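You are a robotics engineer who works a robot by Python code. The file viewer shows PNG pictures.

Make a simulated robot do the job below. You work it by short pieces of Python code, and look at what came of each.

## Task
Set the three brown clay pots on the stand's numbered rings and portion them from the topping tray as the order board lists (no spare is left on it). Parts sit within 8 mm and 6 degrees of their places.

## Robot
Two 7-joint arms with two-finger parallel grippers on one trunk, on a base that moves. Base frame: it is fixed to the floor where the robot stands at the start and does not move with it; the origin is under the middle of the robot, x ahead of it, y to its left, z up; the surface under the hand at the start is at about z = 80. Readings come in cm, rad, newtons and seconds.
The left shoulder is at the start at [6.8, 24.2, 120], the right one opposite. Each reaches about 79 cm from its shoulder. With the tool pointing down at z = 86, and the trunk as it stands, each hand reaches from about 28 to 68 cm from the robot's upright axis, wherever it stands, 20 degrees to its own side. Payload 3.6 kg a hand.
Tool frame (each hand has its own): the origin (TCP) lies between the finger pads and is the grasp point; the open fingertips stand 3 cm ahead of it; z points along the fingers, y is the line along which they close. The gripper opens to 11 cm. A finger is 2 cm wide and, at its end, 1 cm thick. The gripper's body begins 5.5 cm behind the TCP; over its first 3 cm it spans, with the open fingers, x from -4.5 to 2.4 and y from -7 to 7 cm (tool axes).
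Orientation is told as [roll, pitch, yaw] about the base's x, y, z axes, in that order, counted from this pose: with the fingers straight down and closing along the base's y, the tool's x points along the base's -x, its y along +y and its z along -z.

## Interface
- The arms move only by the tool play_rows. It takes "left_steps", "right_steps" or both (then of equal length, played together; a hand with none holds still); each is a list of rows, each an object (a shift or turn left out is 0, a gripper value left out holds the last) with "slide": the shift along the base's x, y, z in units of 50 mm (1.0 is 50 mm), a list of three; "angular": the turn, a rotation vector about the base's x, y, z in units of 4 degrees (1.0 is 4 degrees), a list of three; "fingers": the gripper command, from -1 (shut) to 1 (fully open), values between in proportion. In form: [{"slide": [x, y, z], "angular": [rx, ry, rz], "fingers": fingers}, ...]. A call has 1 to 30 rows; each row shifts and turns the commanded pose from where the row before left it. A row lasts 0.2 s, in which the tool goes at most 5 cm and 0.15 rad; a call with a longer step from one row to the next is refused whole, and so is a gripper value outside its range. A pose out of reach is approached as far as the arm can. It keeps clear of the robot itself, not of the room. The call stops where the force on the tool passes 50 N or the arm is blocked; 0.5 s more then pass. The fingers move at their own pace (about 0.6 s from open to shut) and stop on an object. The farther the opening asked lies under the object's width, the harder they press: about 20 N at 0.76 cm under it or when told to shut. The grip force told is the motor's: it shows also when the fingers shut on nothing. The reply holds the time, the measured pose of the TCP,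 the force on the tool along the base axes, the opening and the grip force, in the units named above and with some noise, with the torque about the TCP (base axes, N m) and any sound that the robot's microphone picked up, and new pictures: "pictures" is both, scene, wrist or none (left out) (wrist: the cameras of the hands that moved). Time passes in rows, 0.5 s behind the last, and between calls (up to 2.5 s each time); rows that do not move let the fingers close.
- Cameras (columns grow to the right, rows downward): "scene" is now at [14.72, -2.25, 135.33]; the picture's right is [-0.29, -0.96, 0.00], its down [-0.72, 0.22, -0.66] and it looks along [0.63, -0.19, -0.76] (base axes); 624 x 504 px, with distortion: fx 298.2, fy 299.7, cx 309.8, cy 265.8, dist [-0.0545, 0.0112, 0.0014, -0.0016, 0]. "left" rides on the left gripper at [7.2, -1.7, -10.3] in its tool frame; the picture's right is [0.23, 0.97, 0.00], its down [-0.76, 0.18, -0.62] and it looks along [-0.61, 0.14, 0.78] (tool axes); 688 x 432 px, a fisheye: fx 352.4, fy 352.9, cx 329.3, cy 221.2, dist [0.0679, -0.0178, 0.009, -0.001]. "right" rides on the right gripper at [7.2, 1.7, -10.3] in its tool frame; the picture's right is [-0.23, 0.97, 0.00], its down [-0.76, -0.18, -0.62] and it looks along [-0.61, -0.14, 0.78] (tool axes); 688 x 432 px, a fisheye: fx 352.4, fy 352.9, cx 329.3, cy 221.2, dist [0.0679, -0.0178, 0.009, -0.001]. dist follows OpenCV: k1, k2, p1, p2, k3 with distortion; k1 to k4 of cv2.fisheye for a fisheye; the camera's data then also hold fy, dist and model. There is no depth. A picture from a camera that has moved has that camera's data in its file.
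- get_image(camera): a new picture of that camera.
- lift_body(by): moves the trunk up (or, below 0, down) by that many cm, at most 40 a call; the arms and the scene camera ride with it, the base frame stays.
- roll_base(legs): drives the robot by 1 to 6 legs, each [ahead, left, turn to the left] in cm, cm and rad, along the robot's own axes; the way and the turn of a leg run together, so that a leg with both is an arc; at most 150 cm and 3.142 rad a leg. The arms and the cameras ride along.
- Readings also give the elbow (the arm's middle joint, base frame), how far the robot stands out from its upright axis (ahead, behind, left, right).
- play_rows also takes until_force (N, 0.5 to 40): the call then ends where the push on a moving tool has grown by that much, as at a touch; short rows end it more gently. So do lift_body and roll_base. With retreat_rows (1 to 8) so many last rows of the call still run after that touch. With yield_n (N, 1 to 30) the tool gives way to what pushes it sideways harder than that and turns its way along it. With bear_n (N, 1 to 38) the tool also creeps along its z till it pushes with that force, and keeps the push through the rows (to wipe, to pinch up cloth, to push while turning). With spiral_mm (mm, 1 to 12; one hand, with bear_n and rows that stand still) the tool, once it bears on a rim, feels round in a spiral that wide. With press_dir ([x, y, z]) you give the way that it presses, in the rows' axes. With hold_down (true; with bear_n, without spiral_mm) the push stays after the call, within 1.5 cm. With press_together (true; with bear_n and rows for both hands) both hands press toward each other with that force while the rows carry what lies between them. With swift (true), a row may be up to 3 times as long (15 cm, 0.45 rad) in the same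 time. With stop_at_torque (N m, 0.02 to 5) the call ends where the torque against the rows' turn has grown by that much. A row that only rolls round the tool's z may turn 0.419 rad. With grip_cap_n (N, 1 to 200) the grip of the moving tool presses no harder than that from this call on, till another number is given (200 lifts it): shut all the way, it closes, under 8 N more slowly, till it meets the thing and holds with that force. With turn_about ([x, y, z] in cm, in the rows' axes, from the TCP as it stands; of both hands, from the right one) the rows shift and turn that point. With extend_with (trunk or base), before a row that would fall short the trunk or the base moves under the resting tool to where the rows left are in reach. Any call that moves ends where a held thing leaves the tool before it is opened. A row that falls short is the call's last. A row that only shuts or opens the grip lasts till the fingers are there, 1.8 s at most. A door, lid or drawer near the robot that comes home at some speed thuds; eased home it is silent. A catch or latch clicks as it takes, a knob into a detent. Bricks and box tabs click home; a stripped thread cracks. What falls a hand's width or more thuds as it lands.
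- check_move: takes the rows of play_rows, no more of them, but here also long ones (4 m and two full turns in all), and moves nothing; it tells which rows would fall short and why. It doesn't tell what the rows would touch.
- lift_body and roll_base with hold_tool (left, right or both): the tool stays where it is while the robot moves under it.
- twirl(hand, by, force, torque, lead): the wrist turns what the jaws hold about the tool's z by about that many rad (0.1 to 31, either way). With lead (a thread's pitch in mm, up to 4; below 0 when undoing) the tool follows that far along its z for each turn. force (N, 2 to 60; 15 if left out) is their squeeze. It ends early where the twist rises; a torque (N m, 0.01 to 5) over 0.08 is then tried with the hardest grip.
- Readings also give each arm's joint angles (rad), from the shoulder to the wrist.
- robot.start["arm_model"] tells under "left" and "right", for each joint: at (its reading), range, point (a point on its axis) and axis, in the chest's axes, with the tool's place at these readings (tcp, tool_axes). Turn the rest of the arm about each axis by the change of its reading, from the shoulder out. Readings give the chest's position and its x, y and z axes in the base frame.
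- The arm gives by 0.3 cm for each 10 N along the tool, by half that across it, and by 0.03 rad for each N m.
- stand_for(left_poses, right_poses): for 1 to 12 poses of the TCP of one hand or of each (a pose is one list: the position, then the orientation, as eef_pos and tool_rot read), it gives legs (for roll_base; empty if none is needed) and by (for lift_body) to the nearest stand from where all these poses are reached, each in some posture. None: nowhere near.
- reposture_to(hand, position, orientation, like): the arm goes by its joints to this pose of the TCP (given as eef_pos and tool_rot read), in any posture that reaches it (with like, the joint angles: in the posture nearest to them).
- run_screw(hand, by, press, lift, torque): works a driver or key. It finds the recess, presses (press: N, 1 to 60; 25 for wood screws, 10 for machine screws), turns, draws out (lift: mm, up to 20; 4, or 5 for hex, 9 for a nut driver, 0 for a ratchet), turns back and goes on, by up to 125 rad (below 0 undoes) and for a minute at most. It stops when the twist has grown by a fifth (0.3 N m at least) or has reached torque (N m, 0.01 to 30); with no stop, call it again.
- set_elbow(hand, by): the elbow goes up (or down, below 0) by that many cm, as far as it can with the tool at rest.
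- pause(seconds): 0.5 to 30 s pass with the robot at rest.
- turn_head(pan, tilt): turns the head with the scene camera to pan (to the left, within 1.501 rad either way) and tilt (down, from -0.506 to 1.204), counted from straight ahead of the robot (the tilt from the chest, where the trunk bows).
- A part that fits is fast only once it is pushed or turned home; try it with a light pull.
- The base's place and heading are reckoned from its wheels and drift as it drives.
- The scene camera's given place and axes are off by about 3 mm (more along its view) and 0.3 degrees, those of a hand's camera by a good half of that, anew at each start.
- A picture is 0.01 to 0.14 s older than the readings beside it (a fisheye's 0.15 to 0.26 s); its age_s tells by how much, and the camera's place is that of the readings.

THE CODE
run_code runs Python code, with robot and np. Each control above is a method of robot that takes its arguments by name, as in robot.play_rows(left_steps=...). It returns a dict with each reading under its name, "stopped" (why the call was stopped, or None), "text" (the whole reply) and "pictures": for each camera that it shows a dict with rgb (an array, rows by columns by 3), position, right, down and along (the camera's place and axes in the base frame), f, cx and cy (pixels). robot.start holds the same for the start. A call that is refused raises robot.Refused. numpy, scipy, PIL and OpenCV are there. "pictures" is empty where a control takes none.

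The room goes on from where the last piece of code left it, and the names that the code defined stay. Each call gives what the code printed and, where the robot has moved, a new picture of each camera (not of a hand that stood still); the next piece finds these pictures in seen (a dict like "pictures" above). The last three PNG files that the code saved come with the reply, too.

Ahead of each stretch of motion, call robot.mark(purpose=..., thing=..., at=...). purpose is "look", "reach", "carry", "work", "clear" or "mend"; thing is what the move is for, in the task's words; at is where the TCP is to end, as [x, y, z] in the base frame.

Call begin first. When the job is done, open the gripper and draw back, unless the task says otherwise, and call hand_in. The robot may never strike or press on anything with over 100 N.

Request:
begin()

```text
The code runs in /workdir/runs/start0.
clock: 0.0
left_eef_pos: [33.67, 33.55, 113.96]
left_tool_rot: [0.0, 0.001, 0.001]
left_contact_force: [-0.2, 1.0, 0.1]
left_torque: [0.01, 0.0, 0.01]
left_width: 11.04
left_gripper_force: 0.0
left_joint angles: [1.93, 1.353, -1.319, 2.248, 2.861, -2.443, 1.902]
left_elbow: [16.1, 54.0, 122.47]
right_eef_pos: [34.66, -3.18, 114.81]
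right_tool_rot: [-0.001, -0.002, 0.0]
right_contact_force: [0.0, -0.2, -0.5]
right_torque: [0.01, 0.02, 0.02]
right_width: 11.02
right_gripper_force: 0.1
right_joint angles: [2.311, 0.339, -1.716, 1.991, 2.635, -1.695, 2.08]
right_elbow: [31.82, -31.76, 136.76]
trunk travel left (down, up): [-31.6, 44.7]
robot x, y, heading: [0.16, -0.09, -0.002]
stands out: [40.8, 27.5, 60.8, 37.5]
chest position: [4.89, -0.02, 120.2]
chest axes: [[0.991, 0.0, -0.1342], [0.0, 1.0, -0.0002], [0.1342, 0.0001, 0.991]]
head pan, tilt: [-0.295, 0.857]
at 0 s; pictures: scene, right, left
```

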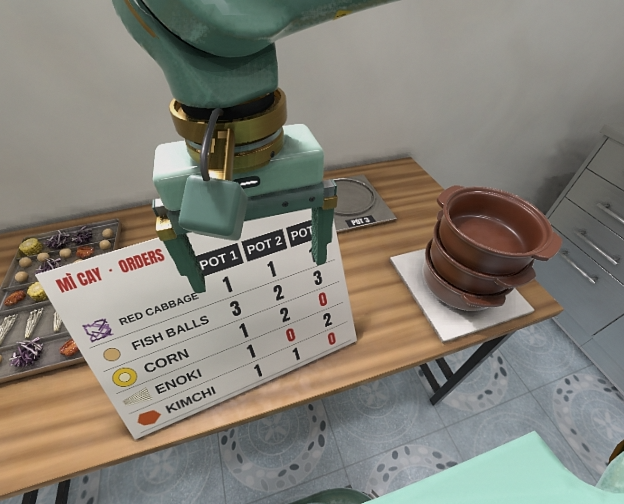

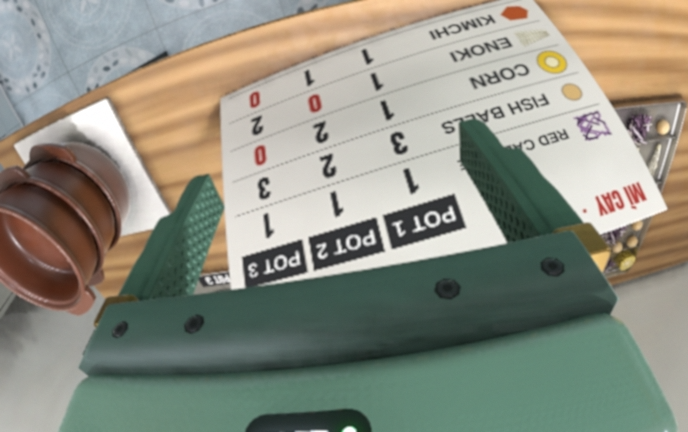

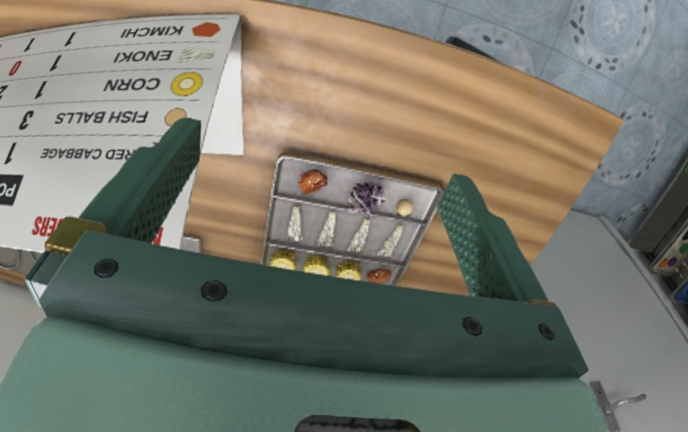

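```python
import cv2, json
from PIL import Image
print(robot.start.keys())
for k,v in robot.start['pictures'].items():
    print(k,{a:(b if a!='rgb' else b.shape) for a,b in v.items()})
print(robot.start['arm_model'])
def save(p,name,s=2,box=None):
    im=p['rgb'] if isinstance(p,dict) else p
    if box is not None: im=im[box[1]:box[3],box[0]:box[2]]
    im=cv2.resize(im,None,fx=s,fy=s,interpolation=cv2.INTER_CUBIC)
    Image.fromarray(im).save(name)
P0=robot.start['pictures']
save(P0['scene'],'s.png',2.5)
save(P0['left'],'l.png',2)
save(P0['right'],'r.png',2)
print([m for m in dir(robot) if not m.startswith('_')])
```

```text
dict_keys(['stopped', 'text', 'clock', 'left_eef_pos', 'left_tool_rot', 'left_contact_force', 'left_torque', 'left_width', 'left_gripper_force', 'left_joint angles', 'left_elbow', 'right_eef_pos', 'right_tool_rot', 'right_contact_force', 'right_torque', 'right_width', 'right_gripper_force', 'right_joint angles', 'right_elbow', 'trunk travel left (down, up)', 'robot x, y, heading', 'stands out', 'chest position', 'chest axes', 'head pan, tilt', 'pictures', 'arm_model'])
scene {'position': array([ 14.72,  -2.25, 135.33]), 'right': array([-2.913e-01, -9.566e-01,  3.000e-04]), 'down': array([-0.7228,  0.2199, -0.6551]), 'along': array([ 0.6266, -0.191 , -0.7556]), 'f': 298.2, 'cx': 309.8, 'cy': 265.8, 'fy': 299.7, 'dist': array([-0.0545,  0.0112,  0.0014, -0.0016,  0.    ]), 'model': 'radial', 'age_s': 0.02, 'rgb': (504, 624, 3)}
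right {'position': array([ 27.38,  -1.49, 125.16]), 'right': array([0.2264, 0.9741, 0.0011]), 'down': array([ 0.7618, -0.1778,  0.6229]), 'along': array([ 0.6069, -0.1402, -0.7823]), 'f': 352.4, 'cx': 329.3, 'cy': 221.2, 'fy': 352.9, 'dist': array([ 0.0679, -0.0178,  0.009 , -0.001 ]), 'model': 'fisheye', 'age_s': 0.223, 'rgb': (432, 688, 3)}
left {'position': array([ 26.14,  31.78, 124.43]), 'right': array([-2.290e-01,  9.735e-01,  7.000e-04]), 'down': array([0.7616, 0.1787, 0.6229]), 'along': array([ 0.6063,  0.1432, -0.7823]), 'f': 352.4, 'cx': 329.3, 'cy': 221.2, 'fy': 352.9, 'dist': array([ 0.0679, -0.0178,  0.009 , -0.001 ]), 'model': 'fisheye', 'age_s': 0.223, 'rgb': (432, 688, 3)}
{'left': {'at': [1.93033, 1.35298, -1.31877, 2.24781, 2.8599, -2.44329, 1.90241], 'range': [[-1.15192, 2.96706], [-0.40143, 2.56563], [-2.56563, 2.56563], [0.03491, 2.51327], [-2.86234, 2.86234], [-2.86234, 2.86234], [-3.00197, 3.00197]], 'point': [[1.94, 17.35, 0.02], [1.94, 24.15, 0.02], [3.84, 33.29, 0.74], [10.58, 54.01, 4.06], [17.05, 48.7, 8.89], [26.74, 33.53, 16.6], [27.47, 33.53, 11.15]], 'axis': [[0.0, -1.0, -0.0002], [-0.3522, -0.0001, 0.9359], [-0.2022, -0.9764, -0.0763], [0.569, -0.0537, -0.8206], [-0.4946, 0.7748, -0.3937], [-0.8788, 0.2807, 0.3859], [-0.1341, -0.0004, 0.991]], 'slides': [False, False, False, False, False, False, False], 'tcp': [29.28, 33.53, -2.23], 'tool_axes': [[-0.991, -0.0012, -0.1341], [-0.0013, 1.0, 0.0002], [0.1341, 0.0004, -0.991]]}, 'right': {'at': [2.31012, 0.33824, -1.71583, 1.99125, 2.63597, -1.69506, 2.08113], 'range': [[-1.15192, 2.96706], [-0.40143, 2.56563], [-2.56563, 2.56563], [0.03491, 2.51327], [-2.86234, 2.86234], [-2.86234, 2.86234], [-3.00197, 3.00197]], 'point': [[1.94, -17.39, 0.02], [1.94, -24.19, 0.02], [8.47, -27.3, 5.97], [24.68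, -31.82, 20.19], [27.18, -22.49, 20.59], [27.68, -3.15, 17.56], [28.43, -3.15, 12.11]], 'axis': [[0.0, -1.0, -0.0002], [0.6741, 0.0001, -0.7387], [0.6968, -0.3319, 0.6358], [-0.6316, 0.1362, 0.7633], [0.0259, 0.9876, -0.1548], [0.8164, 0.4235, -0.3926], [0.136, 0.0004, -0.9907]], 'slides': [False, False, False, False, False, False, False], 'tcp': [30.27, -3.14, -1.26], 'tool_axes': [[-0.9907, -0.0005, -0.136], [-0.0005, 1.0, 0.0003], [0.136, 0.0004, -0.9907]]}}
['Refused', 'start']
at 0 s; pictures: s.png, l.png, r.png
```

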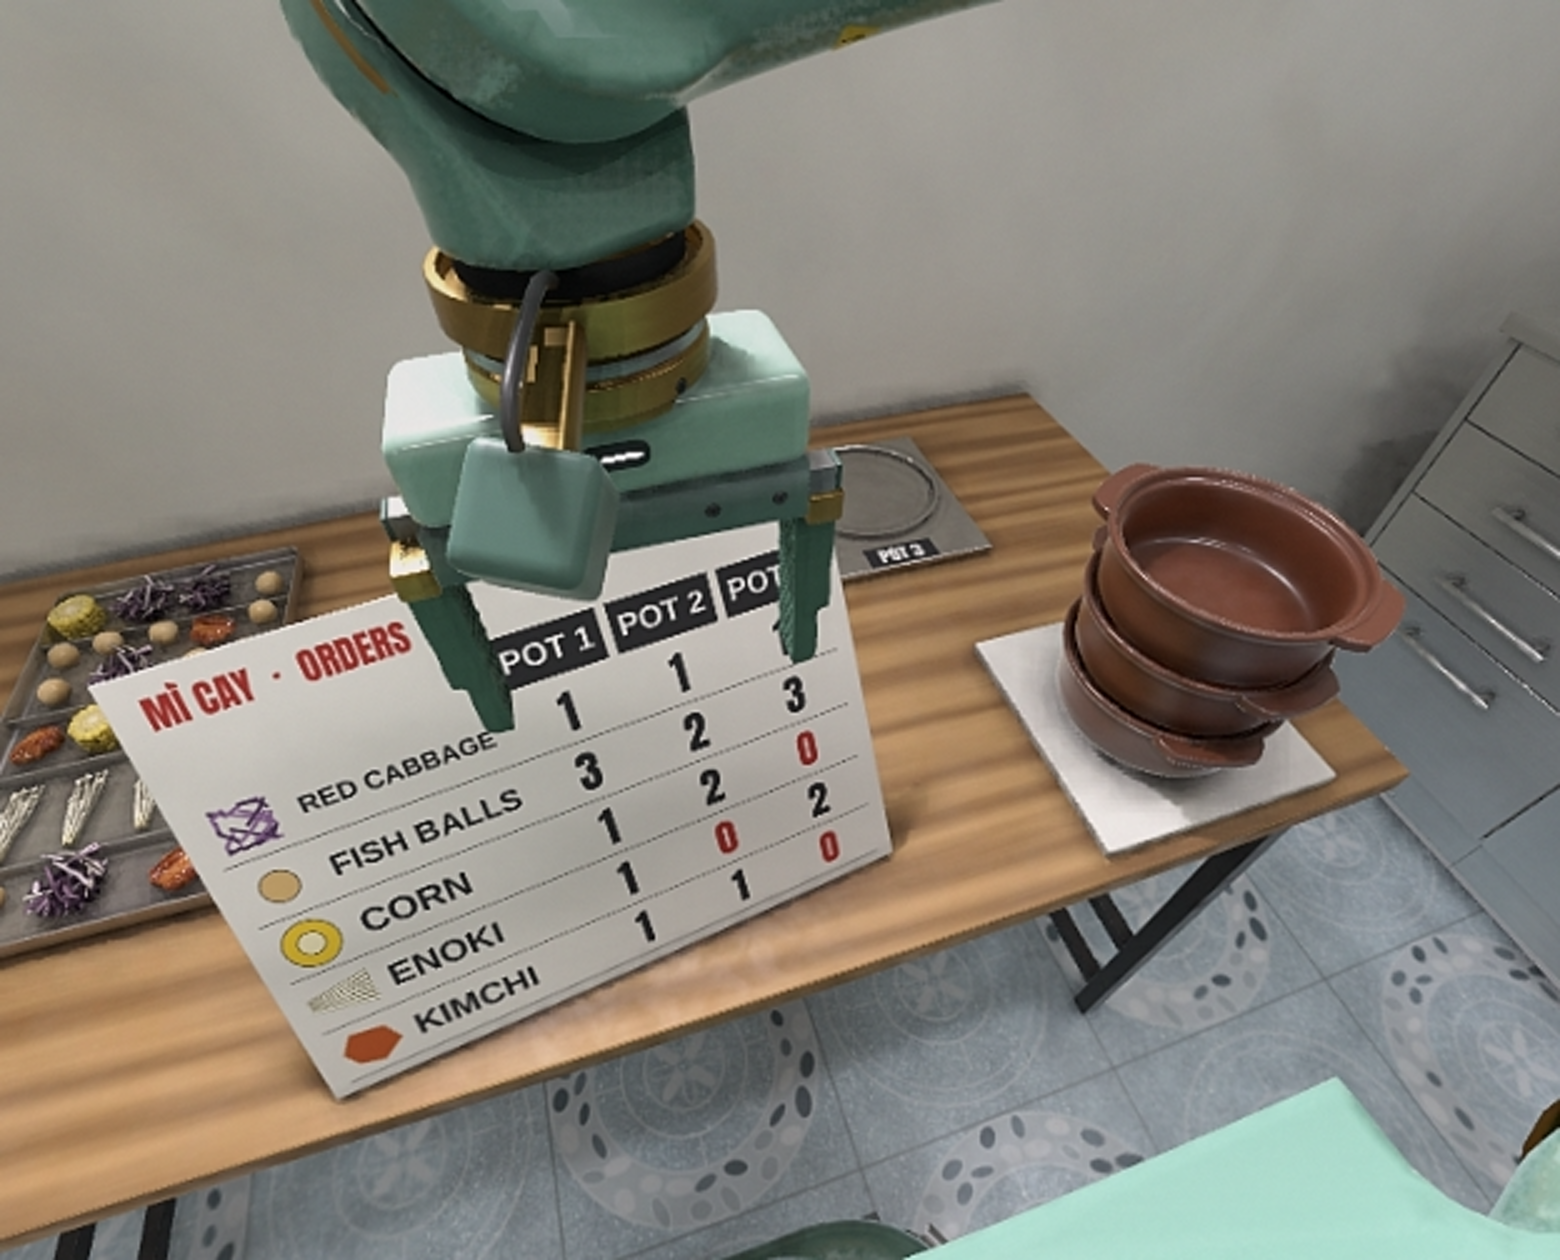

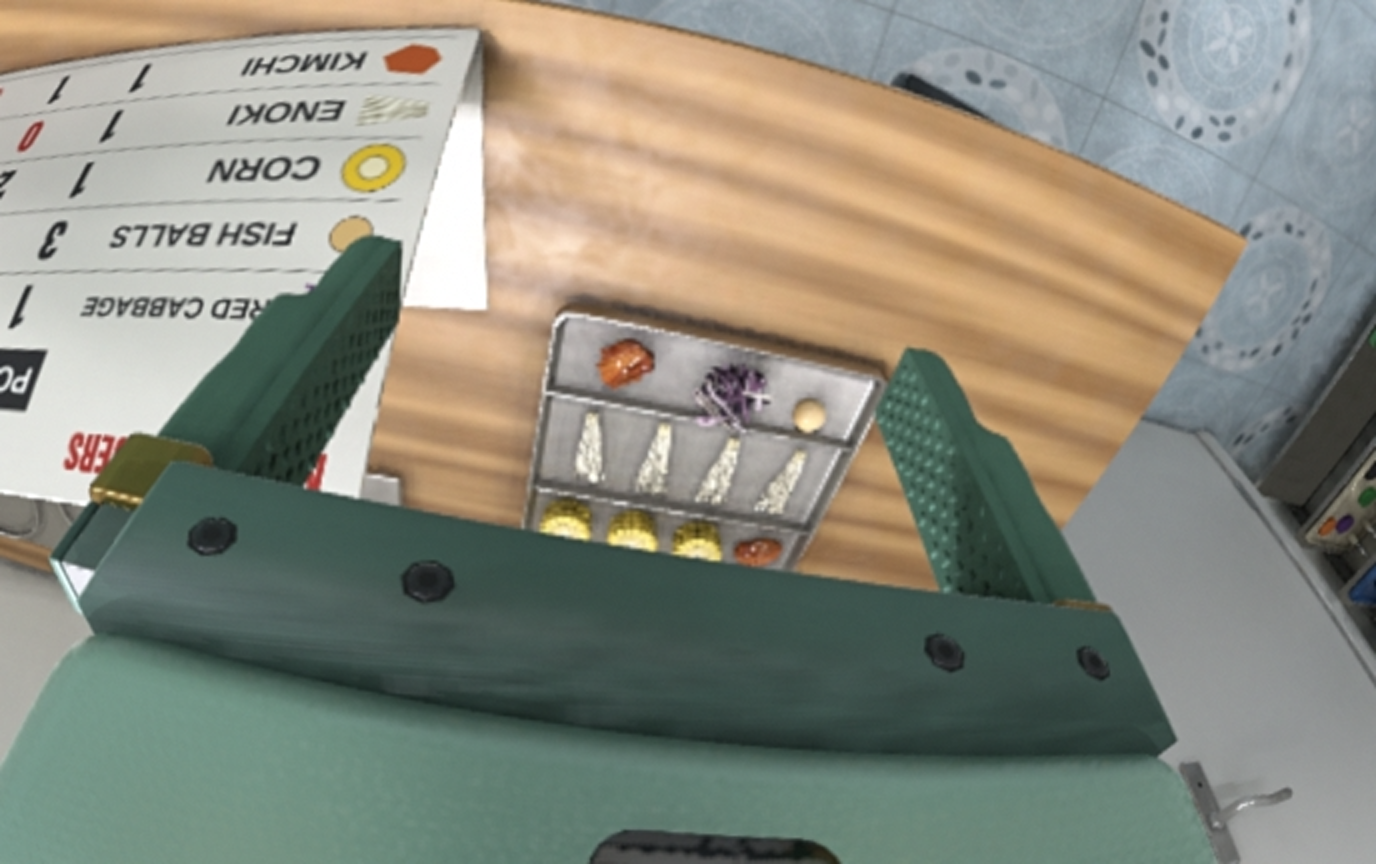

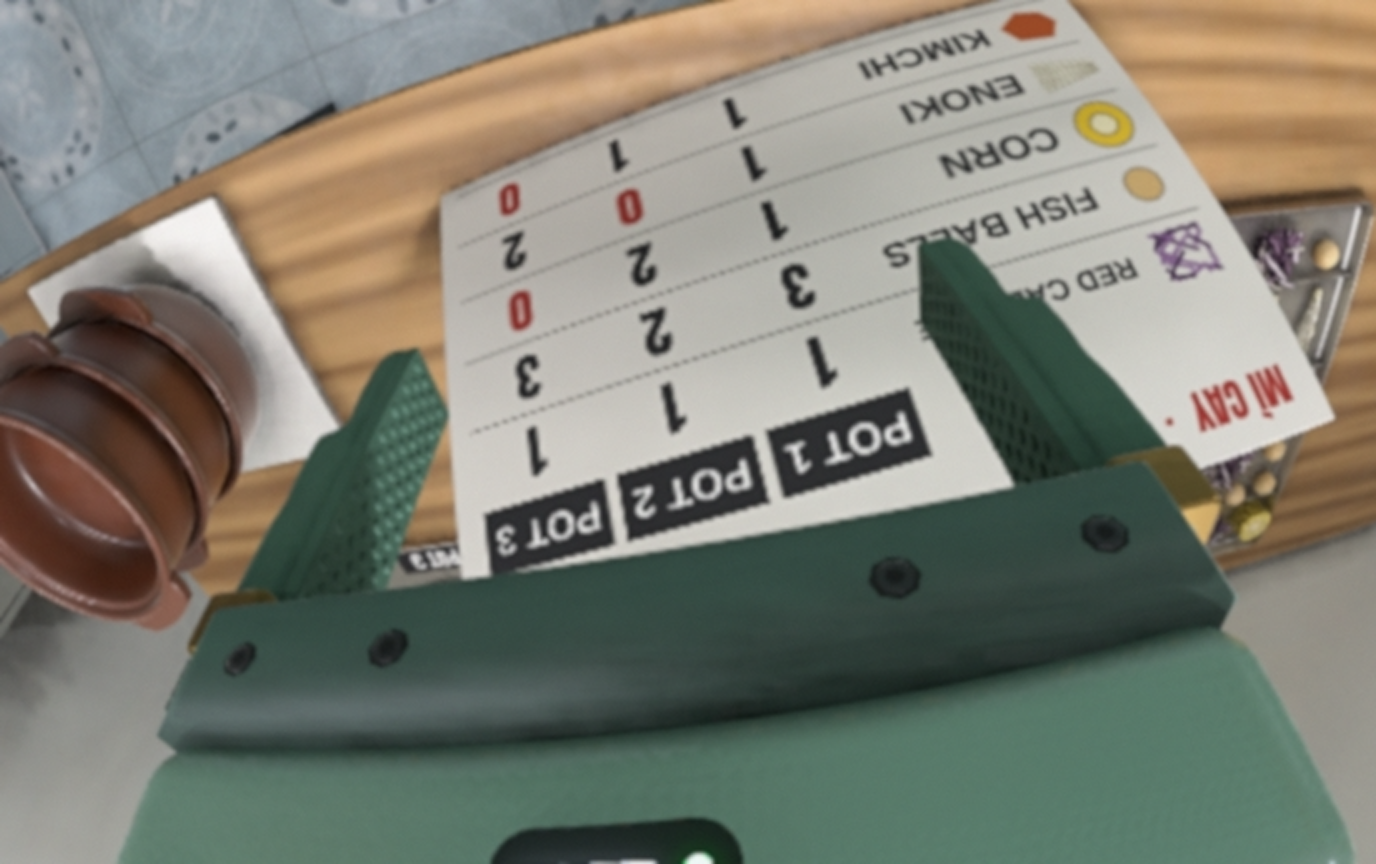

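```python
from scipy.spatial.transform import Rotation as Rot
from scipy.optimize import least_squares
np.set_printoptions(precision=2,suppress=True,linewidth=150)
def Kmat(p): return np.array([[p['f'],0,p['cx']],[0,p['fy'],p['cy']],[0,0,1.]])
def Rc(p):
    M=np.array([p['right'],p['down'],p['along']],float).T
    U,_,Vt=np.linalg.svd(M); return U@Vt
def rays(p,uv):
    uv=np.array(uv,float).reshape(-1,1,2)
    if p['model']=='fisheye': n=cv2.fisheye.undistortPoints(uv,Kmat(p),np.array(p['dist'],float))
    else: n=cv2.undistortPointsIter(uv,Kmat(p),np.array(p['dist'],float),None,None,(cv2.TERM_CRITERIA_COUNT|cv2.TERM_CRITERIA_EPS,50,1e-9))
    n=n.reshape(-1,2); d=np.c_[n,np.ones(len(n))]@Rc(p).T
    return d/np.linalg.norm(d,axis=1)[:,None]
def onz(p,uv,z):
    d=rays(p,uv); o=np.array(p['position'],float)
    r=o+d*((z-o[2])/d[:,2])[:,None]
    return r[0] if len(r)==1 else r
def proj(p,X):
    X=np.array(X,float).reshape(-1,3); c=(X-p['position'])@Rc(p)
    if p['model']=='fisheye':
        r=np.hypot(c[:,0],c[:,1]); th=np.arctan2(r,c[:,2]); k=p['dist']
        td=th*(1+k[0]*th**2+k[1]*th**4+k[2]*th**6+k[3]*th**8)
        s=td/np.maximum(r,1e-9)
        return np.c_[p['f']*c[:,0]*s+p['cx'],p['fy']*c[:,1]*s+p['cy']]
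    x=c[:,0]/c[:,2];y=c[:,1]/c[:,2];k1,k2,p1,p2,k3=p['dist'];r2=x*x+y*y
    f=1+k1*r2+k2*r2**2+k3*r2**3
    xd=x*f+2*p1*x*y+p2*(r2+2*x*x); yd=y*f+p1*(r2+2*y*y)+2*p2*x*y
    return np.c_[p['f']*xd+p['cx'],p['fy']*yd+p['cy']]
def tri(obs):
    A=np.zeros((3,3));b=np.zeros(3)
    for p,uv in obs:
        d=rays(p,uv)[0];M=np.eye(3)-np.outer(d,d);A+=M;b+=M@p['position']
    X=np.linalg.solve(A,b)
    return X,[np.round(proj(p,X)[0]-np.array(uv),1) for p,uv in obs]
def up(u,v,s,box=(0,0)): return ((u+.5)/s-.5+box[0],(v+.5)/s-.5+box[1])
S,L,R=P0['scene'],P0['left'],P0['right']
print('board BL',tri([(S,up(338,1098,2.5)),(L,up(478,30,2))]))
print('board BR',tri([(S,up(891,853,2.5)),(R,up(441,197,2))]))
print('board TL',tri([(S,up(88,686,2.5)),(R,up(1334,418,2))]))
print('mat corner',tri([(S,up(1109,853,2.5)),(R,up(216,198,2))]))
print('mat corner2',tri([(S,up(1335,774,2.5)),(R,up(29,289,2))]))
print('kimchi',tri([(S,up(175,870,2.5)),(L,up(626,362,2))]))
print('cab',tri([(S,up(66,880,2.5)),(L,up(733,395,2)),(R,up(1280,255,2))]))
print('pot3 label',tri([(S,up(900,553,2.5)),(R,up(428,560,2))]))
for n,uv in dict(tableFR=(1408,772),tableBR=(1028,393),standFR=(990,547),standBR=(910,438),ring3=(875,490),trayBR=(298,548),trayBL=(50,600),matBL=(976,643)).items():
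    print(n,onz(S,up(*uv,2.5),80))
print('stand FL',onz(L,up(400,477,2),80),'board foot',onz(L,up(486,308,2),80), 'tray',onz(L,[up(560,312,2),up(885,378,2)],81),'table',onz(L,up(1245,238,2),80))
save(S,'s.png',6,(400,160,580,350))
```

```text
board BL (array([32.43, 22.38, 80.77]), [array([-0.1,  0.3]), array([-0.2,  0.4])])
board BR (array([ 38.59, -19.2 ,  80.11]), [array([-0.5,  0.6]), array([-0.9,  0.8])])
board TL (array([ 47.74,  25.03, 106.26]), [array([0.6, 1.1]), array([0.6, 1.6])])
mat corner (array([ 33.45, -36.69,  79.09]), [array([-0.9,  1.4]), array([-1.3,  1.8])])
mat corner2 (array([ 33.45, -60.43,  79.71]), [array([-0.8,  1.9]), array([-1.1,  2.4])])
kimchi (array([52.57, 35.61, 81.83]), [array([0. , 0.1]), array([-0. ,  0.1])])
cab (array([53.47, 43.69, 82.2 ]), [array([-0.5,  1.7]), array([-0.7,  0.9]), array([-0.1,  1. ])])
pot3 label (array([ 67.2 , -31.69,  84.8 ]), [array([-0.1,  0.9]), array([-0.2,  1.3])])
tableFR [ 31.78 -67.53  80.  ]
tableBR [100.19 -67.12  80.  ]
standFR [ 70.55 -45.05  80.  ]
standBR [ 93.93 -45.4   80.  ]
ring3 [ 84.4  -36.43  80.  ]
trayBR [94.05 31.63 80.  ]
trayBL [93.38 58.06 80.  ]
matBL [ 57.53 -36.58  80.  ]
stand FL [69.42 18.8  80.  ] board foot [51.41 25.04 80.  ] tray [[50.07 30.36 81.  ]
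 [49.81 54.9  81.  ]] table [29.65 80.55 80.  ]
at 0 s; pictures: s.png
```

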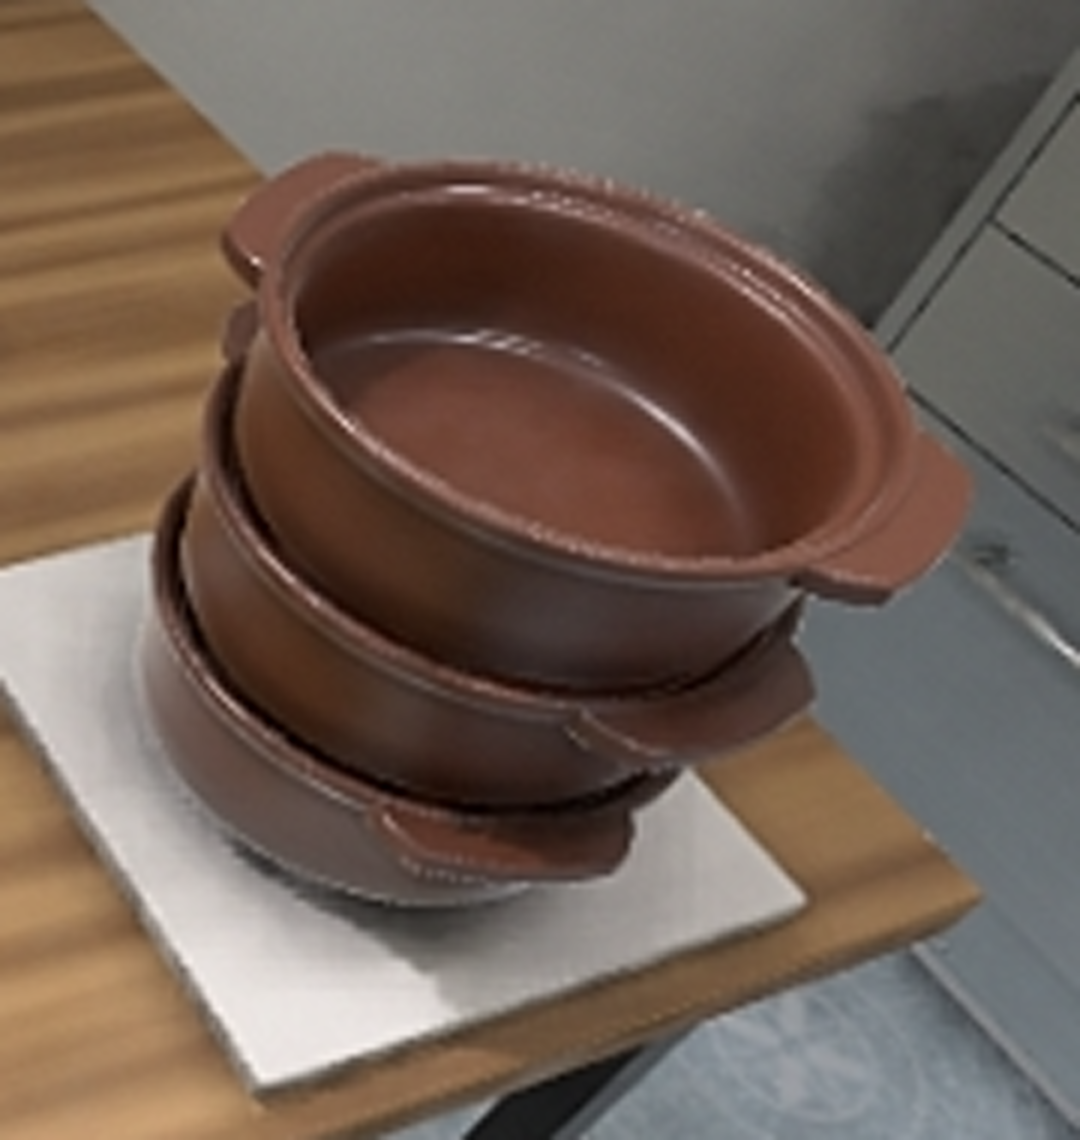

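```python
save(R,'r.png',6,(0,120,150,330))
for name,lp,rp in [('ring3',None,[[83,-44,88,0,0,0]]),('ring2',None,[[83,-21,88,0,0,0]]),('ring1',None,[[83,0,88,0,0,0]]),
   ('all R',None,[[83,-44,88,0,0,0],[83,0,88,0,0,0],[45,-57,86,0,0,0],[45,-57,110,0,0,0]]),
   ('tray',[[90,45,83,0,0,0],[53,45,83,0,0,0]],None),('trayL+pots',[[90,45,83,0,0,0],[53,45,83,0,0,0],[83,8,86,0,0,0],[83,-13,86,0,0,0],[83,-35,86,0,0,0]],None)]:
    try:
        kw={}
        if lp: kw['left_poses']=lp
        if rp: kw['right_poses']=rp
        print(name,robot.stand_for(**kw))
    except Exception as e: print(name,'ERR',e)
```

```text
ring3 {'stopped': None, 'text': 'legs: [[15.0, -22.5, 0.0], [0.0, 0.0, 0.524]]\nby: -10.0', 'legs': [[15.0, -22.5, 0.0], [0.0, 0.0, 0.524]], 'by': -10.0, 'pictures': {}}
ring2 {'stopped': None, 'text': 'legs: [[15.0, 0.0, 0.0], [0.0, 0.0, 0.524]]\nby: -10.0', 'legs': [[15.0, 0.0, 0.0], [0.0, 0.0, 0.524]], 'by': -10.0, 'pictures': {}}
ring1 {'stopped': None, 'text': 'legs: [[15.0, 7.5, 0.0], [0.0, 0.0, 0.524]]\nby: -10.0', 'legs': [[15.0, 7.5, 0.0], [0.0, 0.0, 0.524]], 'by': -10.0, 'pictures': {}}
all R {'stopped': None, 'text': 'legs: [[15.0, -15.0, 0.0], [0.0, 0.0, 1.047]]\nby: -10.0', 'legs': [[15.0, -15.0, 0.0], [0.0, 0.0, 1.047]], 'by': -10.0, 'pictures': {}}
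tray {'stopped': None, 'text': 'legs: [[15.0, 30.0, 0.0], [0.0, 0.0, -1.047]]\nby: 0.0', 'legs': [[15.0, 30.0, 0.0], [0.0, 0.0, -1.047]], 'by': 0.0, 'pictures': {}}
trayL+pots {'stopped': None, 'text': 'legs: None\nby: None', 'legs': None, 'by': None, 'pictures': {}}
at 0 s; pictures: scene, r.png
```

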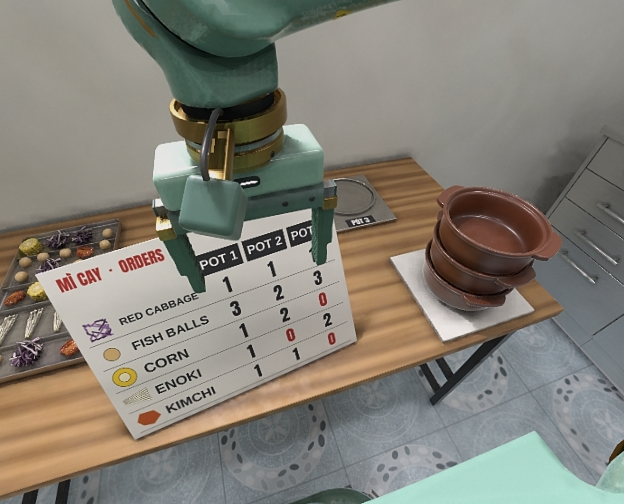

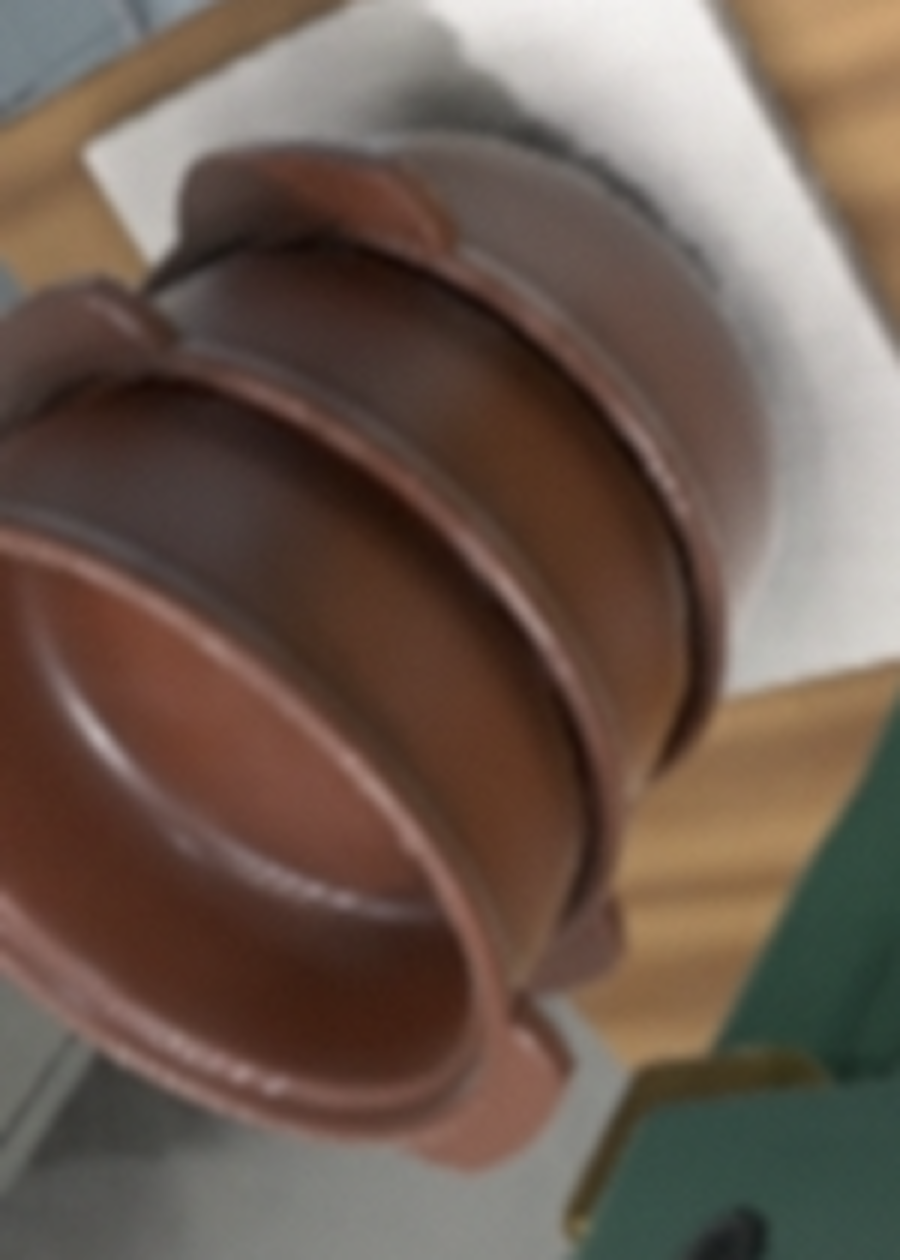

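```python
def circ(c,r,n=360):
    a=np.linspace(0,2*np.pi,n,endpoint=False); return np.c_[c[0]+r*np.cos(a),c[1]+r*np.sin(a),np.full(n,c[2])]
def fitcirc(obs,x0,fix={}):
    idx=[i for i in range(4) if i not in fix]
    def full(x):
        v=np.array(x0,float); v[idx]=x
        for i in fix: v[i]=fix[i]
        return v
    def res(x):
        v=full(x);out=[]
        for p,uv in obs:
            q=onz(p,uv,v[2]).reshape(-1,3); out+=list(np.hypot(q[:,0]-v[0],q[:,1]-v[1])-v[3])
        return out
    s=least_squares(res,np.array(x0,float)[idx]); return full(s.x),np.round(np.std(s.fun),2)
sS=[up(u,v,6,(400,160)) for u,v in [(272,290),(285,350),(350,432),(450,500),(550,545),(700,572),(800,555),(880,500),(905,420),(870,345),(790,262),(680,205),(560,170),(450,160),(340,185),(290,235)]]
sR=[up(u,v,6,(0,120)) for u,v in [(10,538),(120,580),(250,665),(350,760),(440,870),(487,970),(480,1060),(420,1120),(330,1130),(200,1085),(80,1000),(10,930)]]
print(fitcirc([(S,sS),(R,sR)],[45,-48,98,9]))
sS2=[up(u,v,6,(400,160)) for u,v in [(208,410),(220,480),(280,565),(350,630),(450,685),(560,712)]]
sR2=[up(u,v,6,(0,120)) for u,v in [(200,365),(330,420),(450,530),(540,640),(600,750),(610,830),(590,900)]]
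print(fitcirc([(S,sS2),(R,sR2)],[45,-48,92,9]))
sS3=[up(u,v,6,(400,160)) for u,v in [(160,520),(165,590),(210,680),(280,750),(360,797)]]
sR3=[up(u,v,6,(0,120)) for u,v in [(450,270),(560,360),(650,470),(705,580),(712,670),(690,735)]]
print(fitcirc([(S,sS3),(R,sR3)],[45,-48,86,9]))
print('leg foot',onz(S,up(1085,1005,2.5),0),onz(L,up(900,80,2),0))
print('ears top',onz(S,[up(u,v,6,(400,160)) for u,v in [(225,235),(325,152),(970,485),(890,590)]],99))
```

```text
(array([ 48.16, -53.1 ,  96.3 ,  10.41]), np.float64(0.67))
(array([ 45.9 , -49.96,  92.27,  10.03]), np.float64(0.29))
(array([ 45.49, -49.33,  86.76,  10.05]), np.float64(0.19))
leg foot [ 36.33 -65.63   0.  ] [35.04 76.78 -0.  ]
ears top [[ 54.53 -41.53  99.  ]
 [ 57.83 -47.91  99.  ]
 [ 37.41 -57.05  99.  ]
 [ 34.72 -51.06  99.  ]]
at 0 s; pictures: none, as the robot has not moved
```

```python
def pixres(p,uv,X):
    P=proj(p,X);uv=np.array(uv,float).reshape(-1,2);out=[]
    A=P;B=np.roll(P,-1,0);D=B-A;L2=(D*D).sum(1)+1e-12
    for q in uv:
        t=np.clip(((q-A)*D).sum(1)/L2,0,1);E=q-(A+D*t[:,None]);d=np.hypot(*E.T);i=d.argmin()
        out.append(d[i]*np.sign(D[i,0]*E[i,1]-D[i,1]*E[i,0]))
    return out
def fitcirc(obs,x0,fix={}):
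    idx=[i for i in range(4) if i not in fix]
    def full(x):
        v=np.array(x0,float); v[idx]=x
        for i in fix: v[i]=fix[i]
        return v
    def res(x):
        v=full(x);out=[]
        for p,uv in obs: out+=pixres(p,uv,circ(v[:3],v[3]))
        return out
    s=least_squares(res,np.array(x0,float)[idx]); return full(s.x),np.round(np.std(s.fun),2)
for a,b,z in [(sS,sR,98),(sS2,sR2,92),(sS3,sR3,86)]:
    print(fitcirc([(S,a),(R,b)],[45,-48,z,9]), fitcirc([(S,a)],[45,-48,z,9],{2:z}))
print(tri([(S,up(225,235,6,(400,160))),(R,up(575,1070,6,(0,120)))]))
print(tri([(S,up(325,152,6,(400,160))),(R,up(480,1168,6,(0,120)))]))
print(tri([(S,up(660,755,6,(400,160))),(R,up(100,290,6,(0,120)))]))
print(tri([(S,up(440,862,6,(400,160))),(R,up(385,160,6,(0,120)))]))
print(tri([(S,up(615,870,6,(400,160))),(R,up(195,160,6,(0,120)))]))
```

```text
(array([ 46.73, -50.84,  97.79,   9.91]), np.float64(2.35)) (array([ 47.28, -50.96,  98.  ,  10.16]), np.float64(0.94))
(array([ 45.71, -49.73,  92.41,   9.99]), np.float64(1.31)) (array([ 46.7 , -51.1 ,  92.  ,  10.75]), np.float64(0.39))
(array([ 45.37, -49.06,  86.87,   9.93]), np.float64(0.85)) (array([ 46.26, -51.27,  86.  ,  11.21]), np.float64(0.21))
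(array([ 54.5 , -41.67,  98.5 ]), [array([-0.1,  2. ]), array([-0.2,  2.8])])
(array([ 57.32, -47.6 ,  98.87]), [array([-0. ,  2.1]), array([-0.1,  2.8])])
(array([ 34.88, -47.08,  91.96]), [array([-0.7,  2.1]), array([-1.1,  2.8])])
(array([ 36.2 , -42.6 ,  86.16]), [array([-1. ,  2.1]), array([-1.5,  2.9])])
(array([ 34.  , -47.77,  86.74]), [array([-0.6,  1.5]), array([-0.9,  2. ])])
at 0 s; pictures: none, as the robot has not moved
```

```python
for x in [60,70,75,80,85,90,95,100,105]:
    for z in [86,100]:
        r=robot.stand_for(right_poses=[[x,-24,z,0,0,0]]); print(x,z,r['legs'],r['by'])
for x in [60,65,70,75,80,85]:
    r=robot.stand_for(right_poses=[[x,-24,90,0,0,0]],left_poses=[[x,24,90,0,0,0]]); print('both',x,r['legs'],r['by'])
```

```text
60 86 [[7.5, 0.0, 0.0]] 0.0
60 100 [[7.5, 0.0, 0.0]] 0.0
70 86 [[15.0, 0.0, 0.0]] -10.0
70 100 [[15.0, 0.0, 0.0]] 0.0
75 86 [[15.0, 0.0, 0.0], [0.0, 0.0, 0.262]] -10.0
75 100 [[15.0, 0.0, 0.0], [0.0, 0.0, 0.262]] 0.0
80 86 [[15.0, 0.0, 0.0], [0.0, 0.0, 0.262]] -10.0
80 100 [[15.0, 0.0, 0.0], [0.0, 0.0, 0.524]] 0.0
85 86 [[15.0, -7.5, 0.0], [0.0, 0.0, 0.524]] -10.0
85 100 [[15.0, -7.5, 0.0], [0.0, 0.0, 0.524]] -10.0
90 86 [[15.0, -15.0, 0.0], [0.0, 0.0, 1.047]] -10.0
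90 100 [[15.0, -15.0, 0.0], [0.0, 0.0, 1.047]] -10.0
95 86 [[15.0, -15.0, 0.0], [0.0, 0.0, 1.047]] -10.0
95 100 [[15.0, -15.0, 0.0], [0.0, 0.0, 1.047]] -10.0
100 86 None None
100 100 None None
105 86 None None
105 100 None None
both 60 [[7.5, 0.0, 0.0]] 0.0
both 65 [[7.5, 0.0, 0.0]] -10.0
both 70 [[15.0, 0.0, 0.0]] -10.0
both 75 [[15.0, 0.0, 0.0]] -10.0
both 80 [[15.0, 0.0, 0.0]] -10.0
both 85 None None
at 0 s; pictures: scene
```

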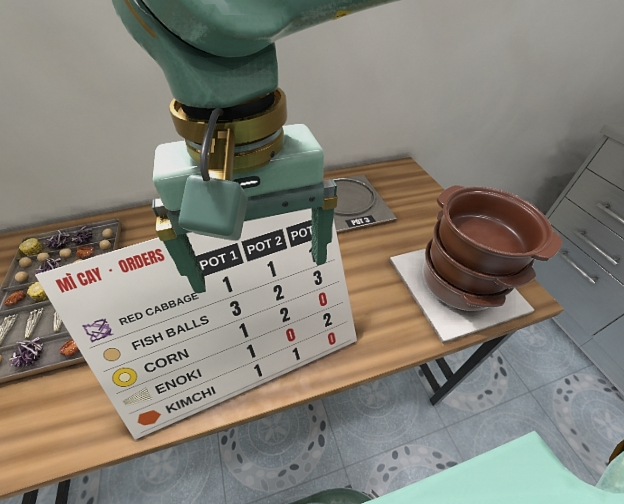

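```python
AM=robot.start['arm_model']
def fk(hand,q):
    m=AM[hand];Rm=np.eye(3);t=np.zeros(3);pts=[]
    for i in range(7):
        p=np.array(m['point'][i]);a=np.array(m['axis'][i]);a=a/np.linalg.norm(a)
        pts.append(Rm@p+t)
        Ri=Rot.from_rotvec(a*(q[i]-m['at'][i])).as_matrix()
        t=t+Rm@(p-Ri@p);Rm=Rm@Ri
    return Rm@np.array(m['tcp'])+t,Rm@np.array(m['tool_axes']).T,np.array(pts)
R0=np.diag([-1.,1,-1])
def rpy2R(r): return Rot.from_euler('xyz',r).as_matrix()@R0
def R2rpy(M): return Rot.from_matrix(M@R0.T).as_euler('xyz')
def Rz(a): return Rot.from_euler('z',a).as_matrix()
def chest(x,y,th,dz=0,pitch=0.1346,cx=4.73):
    return np.array([x,y,0])+Rz(th)@np.array([cx,0,120.2+dz]),Rz(th)@Rot.from_euler('y',pitch).as_matrix()
def chest_of(r): return np.array(r['chest position'],float),np.array(r['chest axes'],float).T
def fkw(hand,q,C):
    p,M,pts=fk(hand,q);return C[0]+C[1]@p,C[1]@M,C[0]+pts@C[1].T
def ik(hand,pos,M,C,q0,w=0.02):
    rg=np.array(AM[hand]['range'])
    def res(q):
        p,Mq,_=fkw(hand,q,C)
        return np.r_[p-pos,30*Rot.from_matrix(Mq@M.T).as_rotvec(),w*(q-q0)]
    s=least_squares(res,np.clip(q0,rg[:,0]+.031,rg[:,1]-.031),bounds=(rg[:,0]+.03,rg[:,1]-.03))
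    return s.x,np.linalg.norm(s.fun[:6])
for h in ['left','right']:
    p,M,pts=fkw(h,robot.start[h+'_joint angles'],chest_of(robot.start));print(p,R2rpy(M));print(pts)
    print(np.linalg.norm(pts[3]-pts[1]),np.linalg.norm(pts[5]-pts[3]),np.linalg.norm(p-pts[5]))
    q=np.array(AM[h]['at']);
    for e in [0.04,0.3,.6,1,2.5]:
        q[3]=e;_,_,pp=fk(h,q);print(e,np.linalg.norm(pp[5]-pp[1]))
```

```text
[ 33.58  33.49 114.04] [-0.  0.  0.]
[[  6.82  17.33 119.96]
 [  6.82  24.13 119.95]
 [  8.79  33.27 120.41]
 [ 15.92  53.99 122.79]
 [ 22.98  48.68 126.7 ]
 [ 33.62  33.51 133.04]
 [ 33.6   33.5  127.54]]
31.34627982880344 28.946470276614537 19.001399295042543
0.04 60.112734355837
0.3 60.20734613233061
0.6 59.056724815495826
1 55.47184640536319
2.5 24.56680219063798
[ 34.76  -3.18 114.92] [ 0. -0.  0.]
[[  6.82 -17.41 119.96]
 [  6.82 -24.21 119.96]
 [ 14.08 -27.33 124.99]
 [ 32.04 -31.86 136.92]
 [ 34.58 -22.53 136.99]
 [ 34.69  -3.19 133.92]
 [ 34.71  -3.19 128.42]]
31.340997651850394 28.94661660350948 18.99824697398654
0.04 60.1069790450405
0.3 60.201242781792
0.6 59.05033493474193
1 55.465274804101554
2.5 24.561357214109893
at 0 s; pictures: none, as the robot has not moved
```

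```python
def rimpose(c,az,zt,r=9.3,tilt=np.radians(10),flip=False):
    # TCP on the wall at azimuth az, fingers leaning toward the pot's middle
    u=np.array([np.cos(az),np.sin(az),0]); z=-np.sin(tilt)*u+np.array([0,0,-np.cos(tilt)])
    y=-(np.cos(tilt)*u+np.array([0,0,-np.sin(tilt)]))
    if flip: y=-y
    x=np.cross(y,z); return np.array([c[0],c[1],zt])+r*u,np.c_[x,y,z]
BT=np.array([[47.7,25,106.3],[54,-17.5,106.3]])
def segd(a,b,c,d):
    t=np.linspace(0,1,40)[:,None];A=a+(b-a)*t;B=c+(d-c)*t
    return np.linalg.norm(A[:,None]-B[None],axis=2).min()
def boardclear(pts,p): return min(segd(pts[1],pts[3],*BT),segd(pts[3],pts[5],*BT),segd(pts[5],p,*BT))
C=chest(15,-12,np.radians(45),6)
for flip in [False,True]:
  q=np.array(robot.start['right_joint angles'])
  print('flip',flip)
  for n,c,az,z in [('top',(45.7,-49.5),-110,97),('mid',(45.7,-49.5),-132,91),('bot',(45.7,-49.5),-155,85),('r3',(83,-35),-135,87),('r2',(83,-13),-135,87),('r1',(83,8),-135,87)]:
    p,M=rimpose(c,np.radians(az),z,flip=flip)
    q,e=ik('right',p,M,C,q);pp,_,pts=fkw('right',q,C)
    print(n,round(e,2),q,'elbow',pts[3],'clear',round(boardclear(pts,pp),1),np.degrees(R2rpy(M)))
```

```text
flip False
top 0.0 [ 0.62  2.28 -2.52  1.95  0.59  0.64  1.24] elbow [ 46.61 -49.68 141.68] clear 27.0 [ 10.  -0. -20.]
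mid 0.0 [ 0.21  1.7  -2.54  1.97  1.3   1.24  0.8 ] elbow [ 57.04 -48.25 127.99] clear 26.6 [ 10.   0. -42.]
bot 0.0 [ 0.18  1.44 -2.49  1.98  1.58  1.4   0.95] elbow [ 57.05 -47.58 120.04] clear 25.2 [ 10.   0. -65.]
r3 0.0 [ 0.64  1.78 -1.54  1.57  2.21 -0.49  1.15] elbow [ 57.61 -47.61 129.22] clear 26.7 [ 10.   0. -45.]
r2 0.0 [ 0.9   1.46 -1.37  1.77  1.52 -0.98  2.26] elbow [ 61.91 -42.69 121.76] clear 19.8 [ 10.   0. -45.]
r1 0.0 [ 1.16  0.9  -1.41  1.47  1.52 -1.33  2.57] elbow [ 66.07 -27.1  115.05] clear 15.3 [ 10.   0. -45.]
flip True
top 0.0 [-0.22  1.85 -2.19  1.95 -1.39 -1.28  1.37] elbow [ 58.9  -45.62 132.58] clear 26.8 [-10.   0. 160.]
mid 0.0 [-0.17  1.65 -2.2   1.97 -1.1  -1.32  1.52] elbow [ 57.82 -47.64 126.73] clear 26.4 [-10.   0. 138.]
bot 0.0 [-0.15  1.47 -2.13  1.98 -0.8  -1.34  1.71] elbow [ 56.47 -48.33 121.14] clear 25.6 [-10.   0. 115.]
r3 0.0 [ 0.31  1.79 -1.29  1.57 -0.99  0.42  0.81] elbow [ 58.81 -46.31 130.18] clear 26.6 [-10.   0. 135.]
r2 0.0 [ 0.67  1.45 -1.11  1.77 -2.17  1.02  1.71] elbow [ 61.56 -42.99 121.08] clear 19.7 [-10.   0. 135.]
r1 0.0 [ 1.06  0.88 -1.26  1.47 -2.45  1.4   1.77] elbow [ 65.43 -27.4  113.54] clear 14.4 [-10.   0. 135.]
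at 0 s; pictures: none, as the robot has not moved
```

```python
def arcleg(cur,goal):
    th=goal[2]-cur[2];d=Rz(-cur[2])[:2,:2]@(np.array(goal[:2])-np.array(cur[:2]))
    if abs(th)<1e-4: return [float(d[0]),float(d[1]),0.]
    A=np.array([[np.sin(th),-(1-np.cos(th))],[1-np.cos(th),np.sin(th)]])/th
    v=np.linalg.solve(A,d);return [float(v[0]),float(v[1]),float(th)]
robot.mark(purpose='reach',thing='top clay pot',at=[41.5,7,120])
r=robot.lift_body(by=6);print(r['text'])
r=robot.turn_head(pan=-1.1,tilt=0.75)
leg=arcleg(r['robot x, y, heading'],[14.5,-13,np.radians(40)]);print(leg)
r=robot.roll_base(legs=[leg]);print(r['text']);last=r
```

```text
clock: 1.3
left_eef_pos: [33.75, 33.58, 119.92]
left_tool_rot: [0.0, 0.003, 0.001]
left_contact_force: [-0.6, 0.1, -0.6]
left_torque: [0.01, -0.01, 0.0]
left_width: 11.04
left_gripper_force: 0.0
left_joint angles: [1.948, 1.319, -1.419, 2.196, 2.8, -2.393, 1.836]
left_elbow: [15.1, 53.55, 129.44]
right_eef_pos: [34.75, -3.08, 120.73]
right_tool_rot: [-0.001, 0.0, 0.002]
right_contact_force: [0.8, -0.5, 0.7]
right_torque: [-0.02, -0.02, 0.0]
right_width: 11.02
right_gripper_force: 0.0
right_joint angles: [2.372, 0.307, -1.864, 1.941, 2.663, -1.567, 1.908]
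right_elbow: [28.9, -31.06, 145.49]
trunk travel left (down, up): [-37.6, 38.7]
robot x, y, heading: [0.16, -0.09, -0.002]
stands out: [40.3, 27.5, 60.4, 37.0]
chest position: [3.29, 0.03, 126.21]
chest axes: [[0.996, 0.0, -0.0888], [0.0, 1.0, -0.0003], [0.0888, 0.0003, 0.996]]
head pan, tilt: [-0.295, 0.857]
[9.264815351091723, -17.37973344611807, 0.7001317007977318]
clock: 5.4
left_eef_pos: [19.38, 34.09, 120.05]
left_tool_rot: [0.001, 0.002, 0.68]
left_contact_force: [0.6, 0.2, -0.3]
left_torque: [0.0, 0.03, 0.03]
left_width: 11.04
left_gripper_force: 0.0
left_joint angles: [1.95, 1.319, -1.419, 2.194, 2.801, -2.395, 1.838]
left_elbow: [-7.53, 38.38, 129.7]
right_eef_pos: [43.27, 6.39, 120.88]
right_tool_rot: [0.001, -0.002, 0.681]
right_contact_force: [-0.1, -0.7, 0.0]
right_torque: [-0.03, 0.04, 0.04]
right_width: 11.02
right_gripper_force: 0.1
right_joint angles: [2.374, 0.307, -1.864, 1.941, 2.665, -1.569, 1.909]
right_elbow: [55.92, -18.94, 145.68]
trunk travel left (down, up): [-37.6, 38.7]
robot x, y, heading: [14.53, -12.71, 0.679]
stands out: [40.2, 31.7, 60.4, 37.1]
chest position: [16.83, -10.95, 126.23]
chest axes: [[0.7746, 0.6263, -0.0884], [-0.6287, 0.7776, 0.0002], [0.0689, 0.0554, 0.9961]]
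head pan, tilt: [-1.1, 0.75]
at 5 s; pictures: scene, right, left
```

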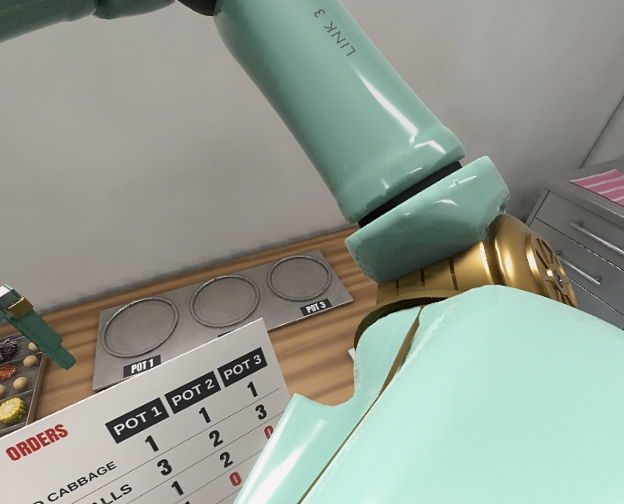

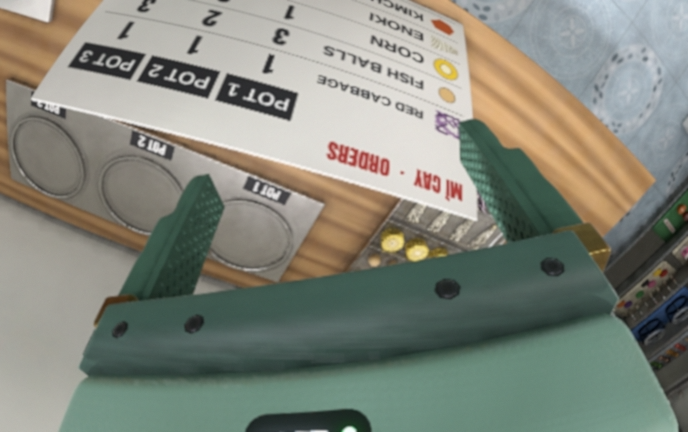

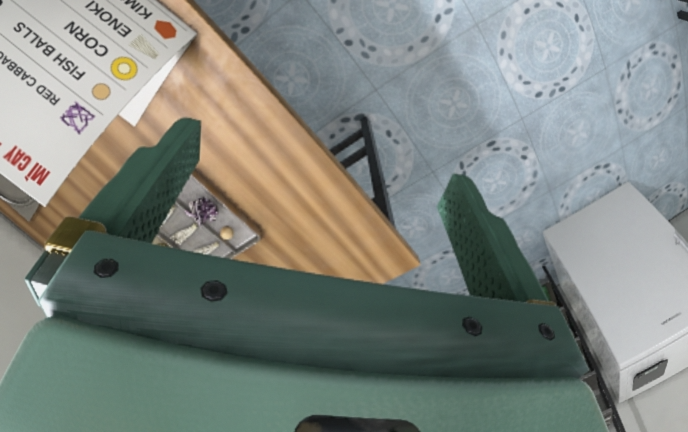

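```python
def avgimg(cam,n=4):
    ps=[]
    for i in range(n):
        r=robot.get_image(camera=cam); ps.append(r['pictures'][cam])
    p=dict(ps[0]); p['rgb']=np.mean([q['rgb'] for q in ps],0).round().astype(np.uint8)
    for k in ['position','right','down','along']: p[k]=np.mean([q[k] for q in ps],0)
    p['spread']=np.std([q['position'] for q in ps],0)
    return p
S1=avgimg('scene');R1=avgimg('right');L1=seen['left']
print(S1['position'],S1['spread'],R1['position'],R1['spread'])
save(S1,'s.png',5,(80,240,370,400));save(R1,'r.png',4,(0,60,340,300))
def ortho(p,x0,x1,y0,y1,z,s=20,grid=5):
    # top view: up = +x, left = +y
    xs=x1-(np.arange(int((x1-x0)*s))+.5)/s; ys=y1-(np.arange(int((y1-y0)*s))+.5)/s
    X,Y=np.meshgrid(xs,ys,indexing='ij');uv=proj(p,np.c_[X.ravel(),Y.ravel(),np.full(X.size,z)]).astype(np.float32)
    im=cv2.remap(p['rgb'],uv[:,0].reshape(X.shape),uv[:,1].reshape(X.shape),cv2.INTER_CUBIC)
    if grid:
        for x in np.arange(np.ceil(x0/grid)*grid,x1,grid):
            v=int((x1-x)*s);cv2.line(im,(0,v),(12,v),(255,0,0),1);cv2.putText(im,'%g'%x,(14,v+4),0,.45,(255,0,0),1)
        for y in np.arange(np.ceil(y0/grid)*grid,y1,grid):
            u=int((y1-y)*s);cv2.line(im,(u,0),(u,12),(255,0,0),1);cv2.putText(im,'%g'%y,(u-10,26),0,.45,(255,0,0),1)
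        for x in np.arange(np.ceil(x0/grid)*grid,x1,grid):
            for y in np.arange(np.ceil(y0/grid)*grid,y1,grid): cv2.circle(im,(int((y1-y)*s),int((x1-x)*s)),1,(0,0,255),-1)
    return im
Image.fromarray(np.vstack([ortho(S1,64,98,-50,25,81,16),ortho(R1,64,98,-50,25,81,16)])).save('o.png')
```

```text
[ 25.85 -13.14 142.32] [0. 0. 0.] [ 36.47   3.08 131.1 ] [0. 0. 0.]
at 5 s; pictures: s.png, r.png, o.png
```

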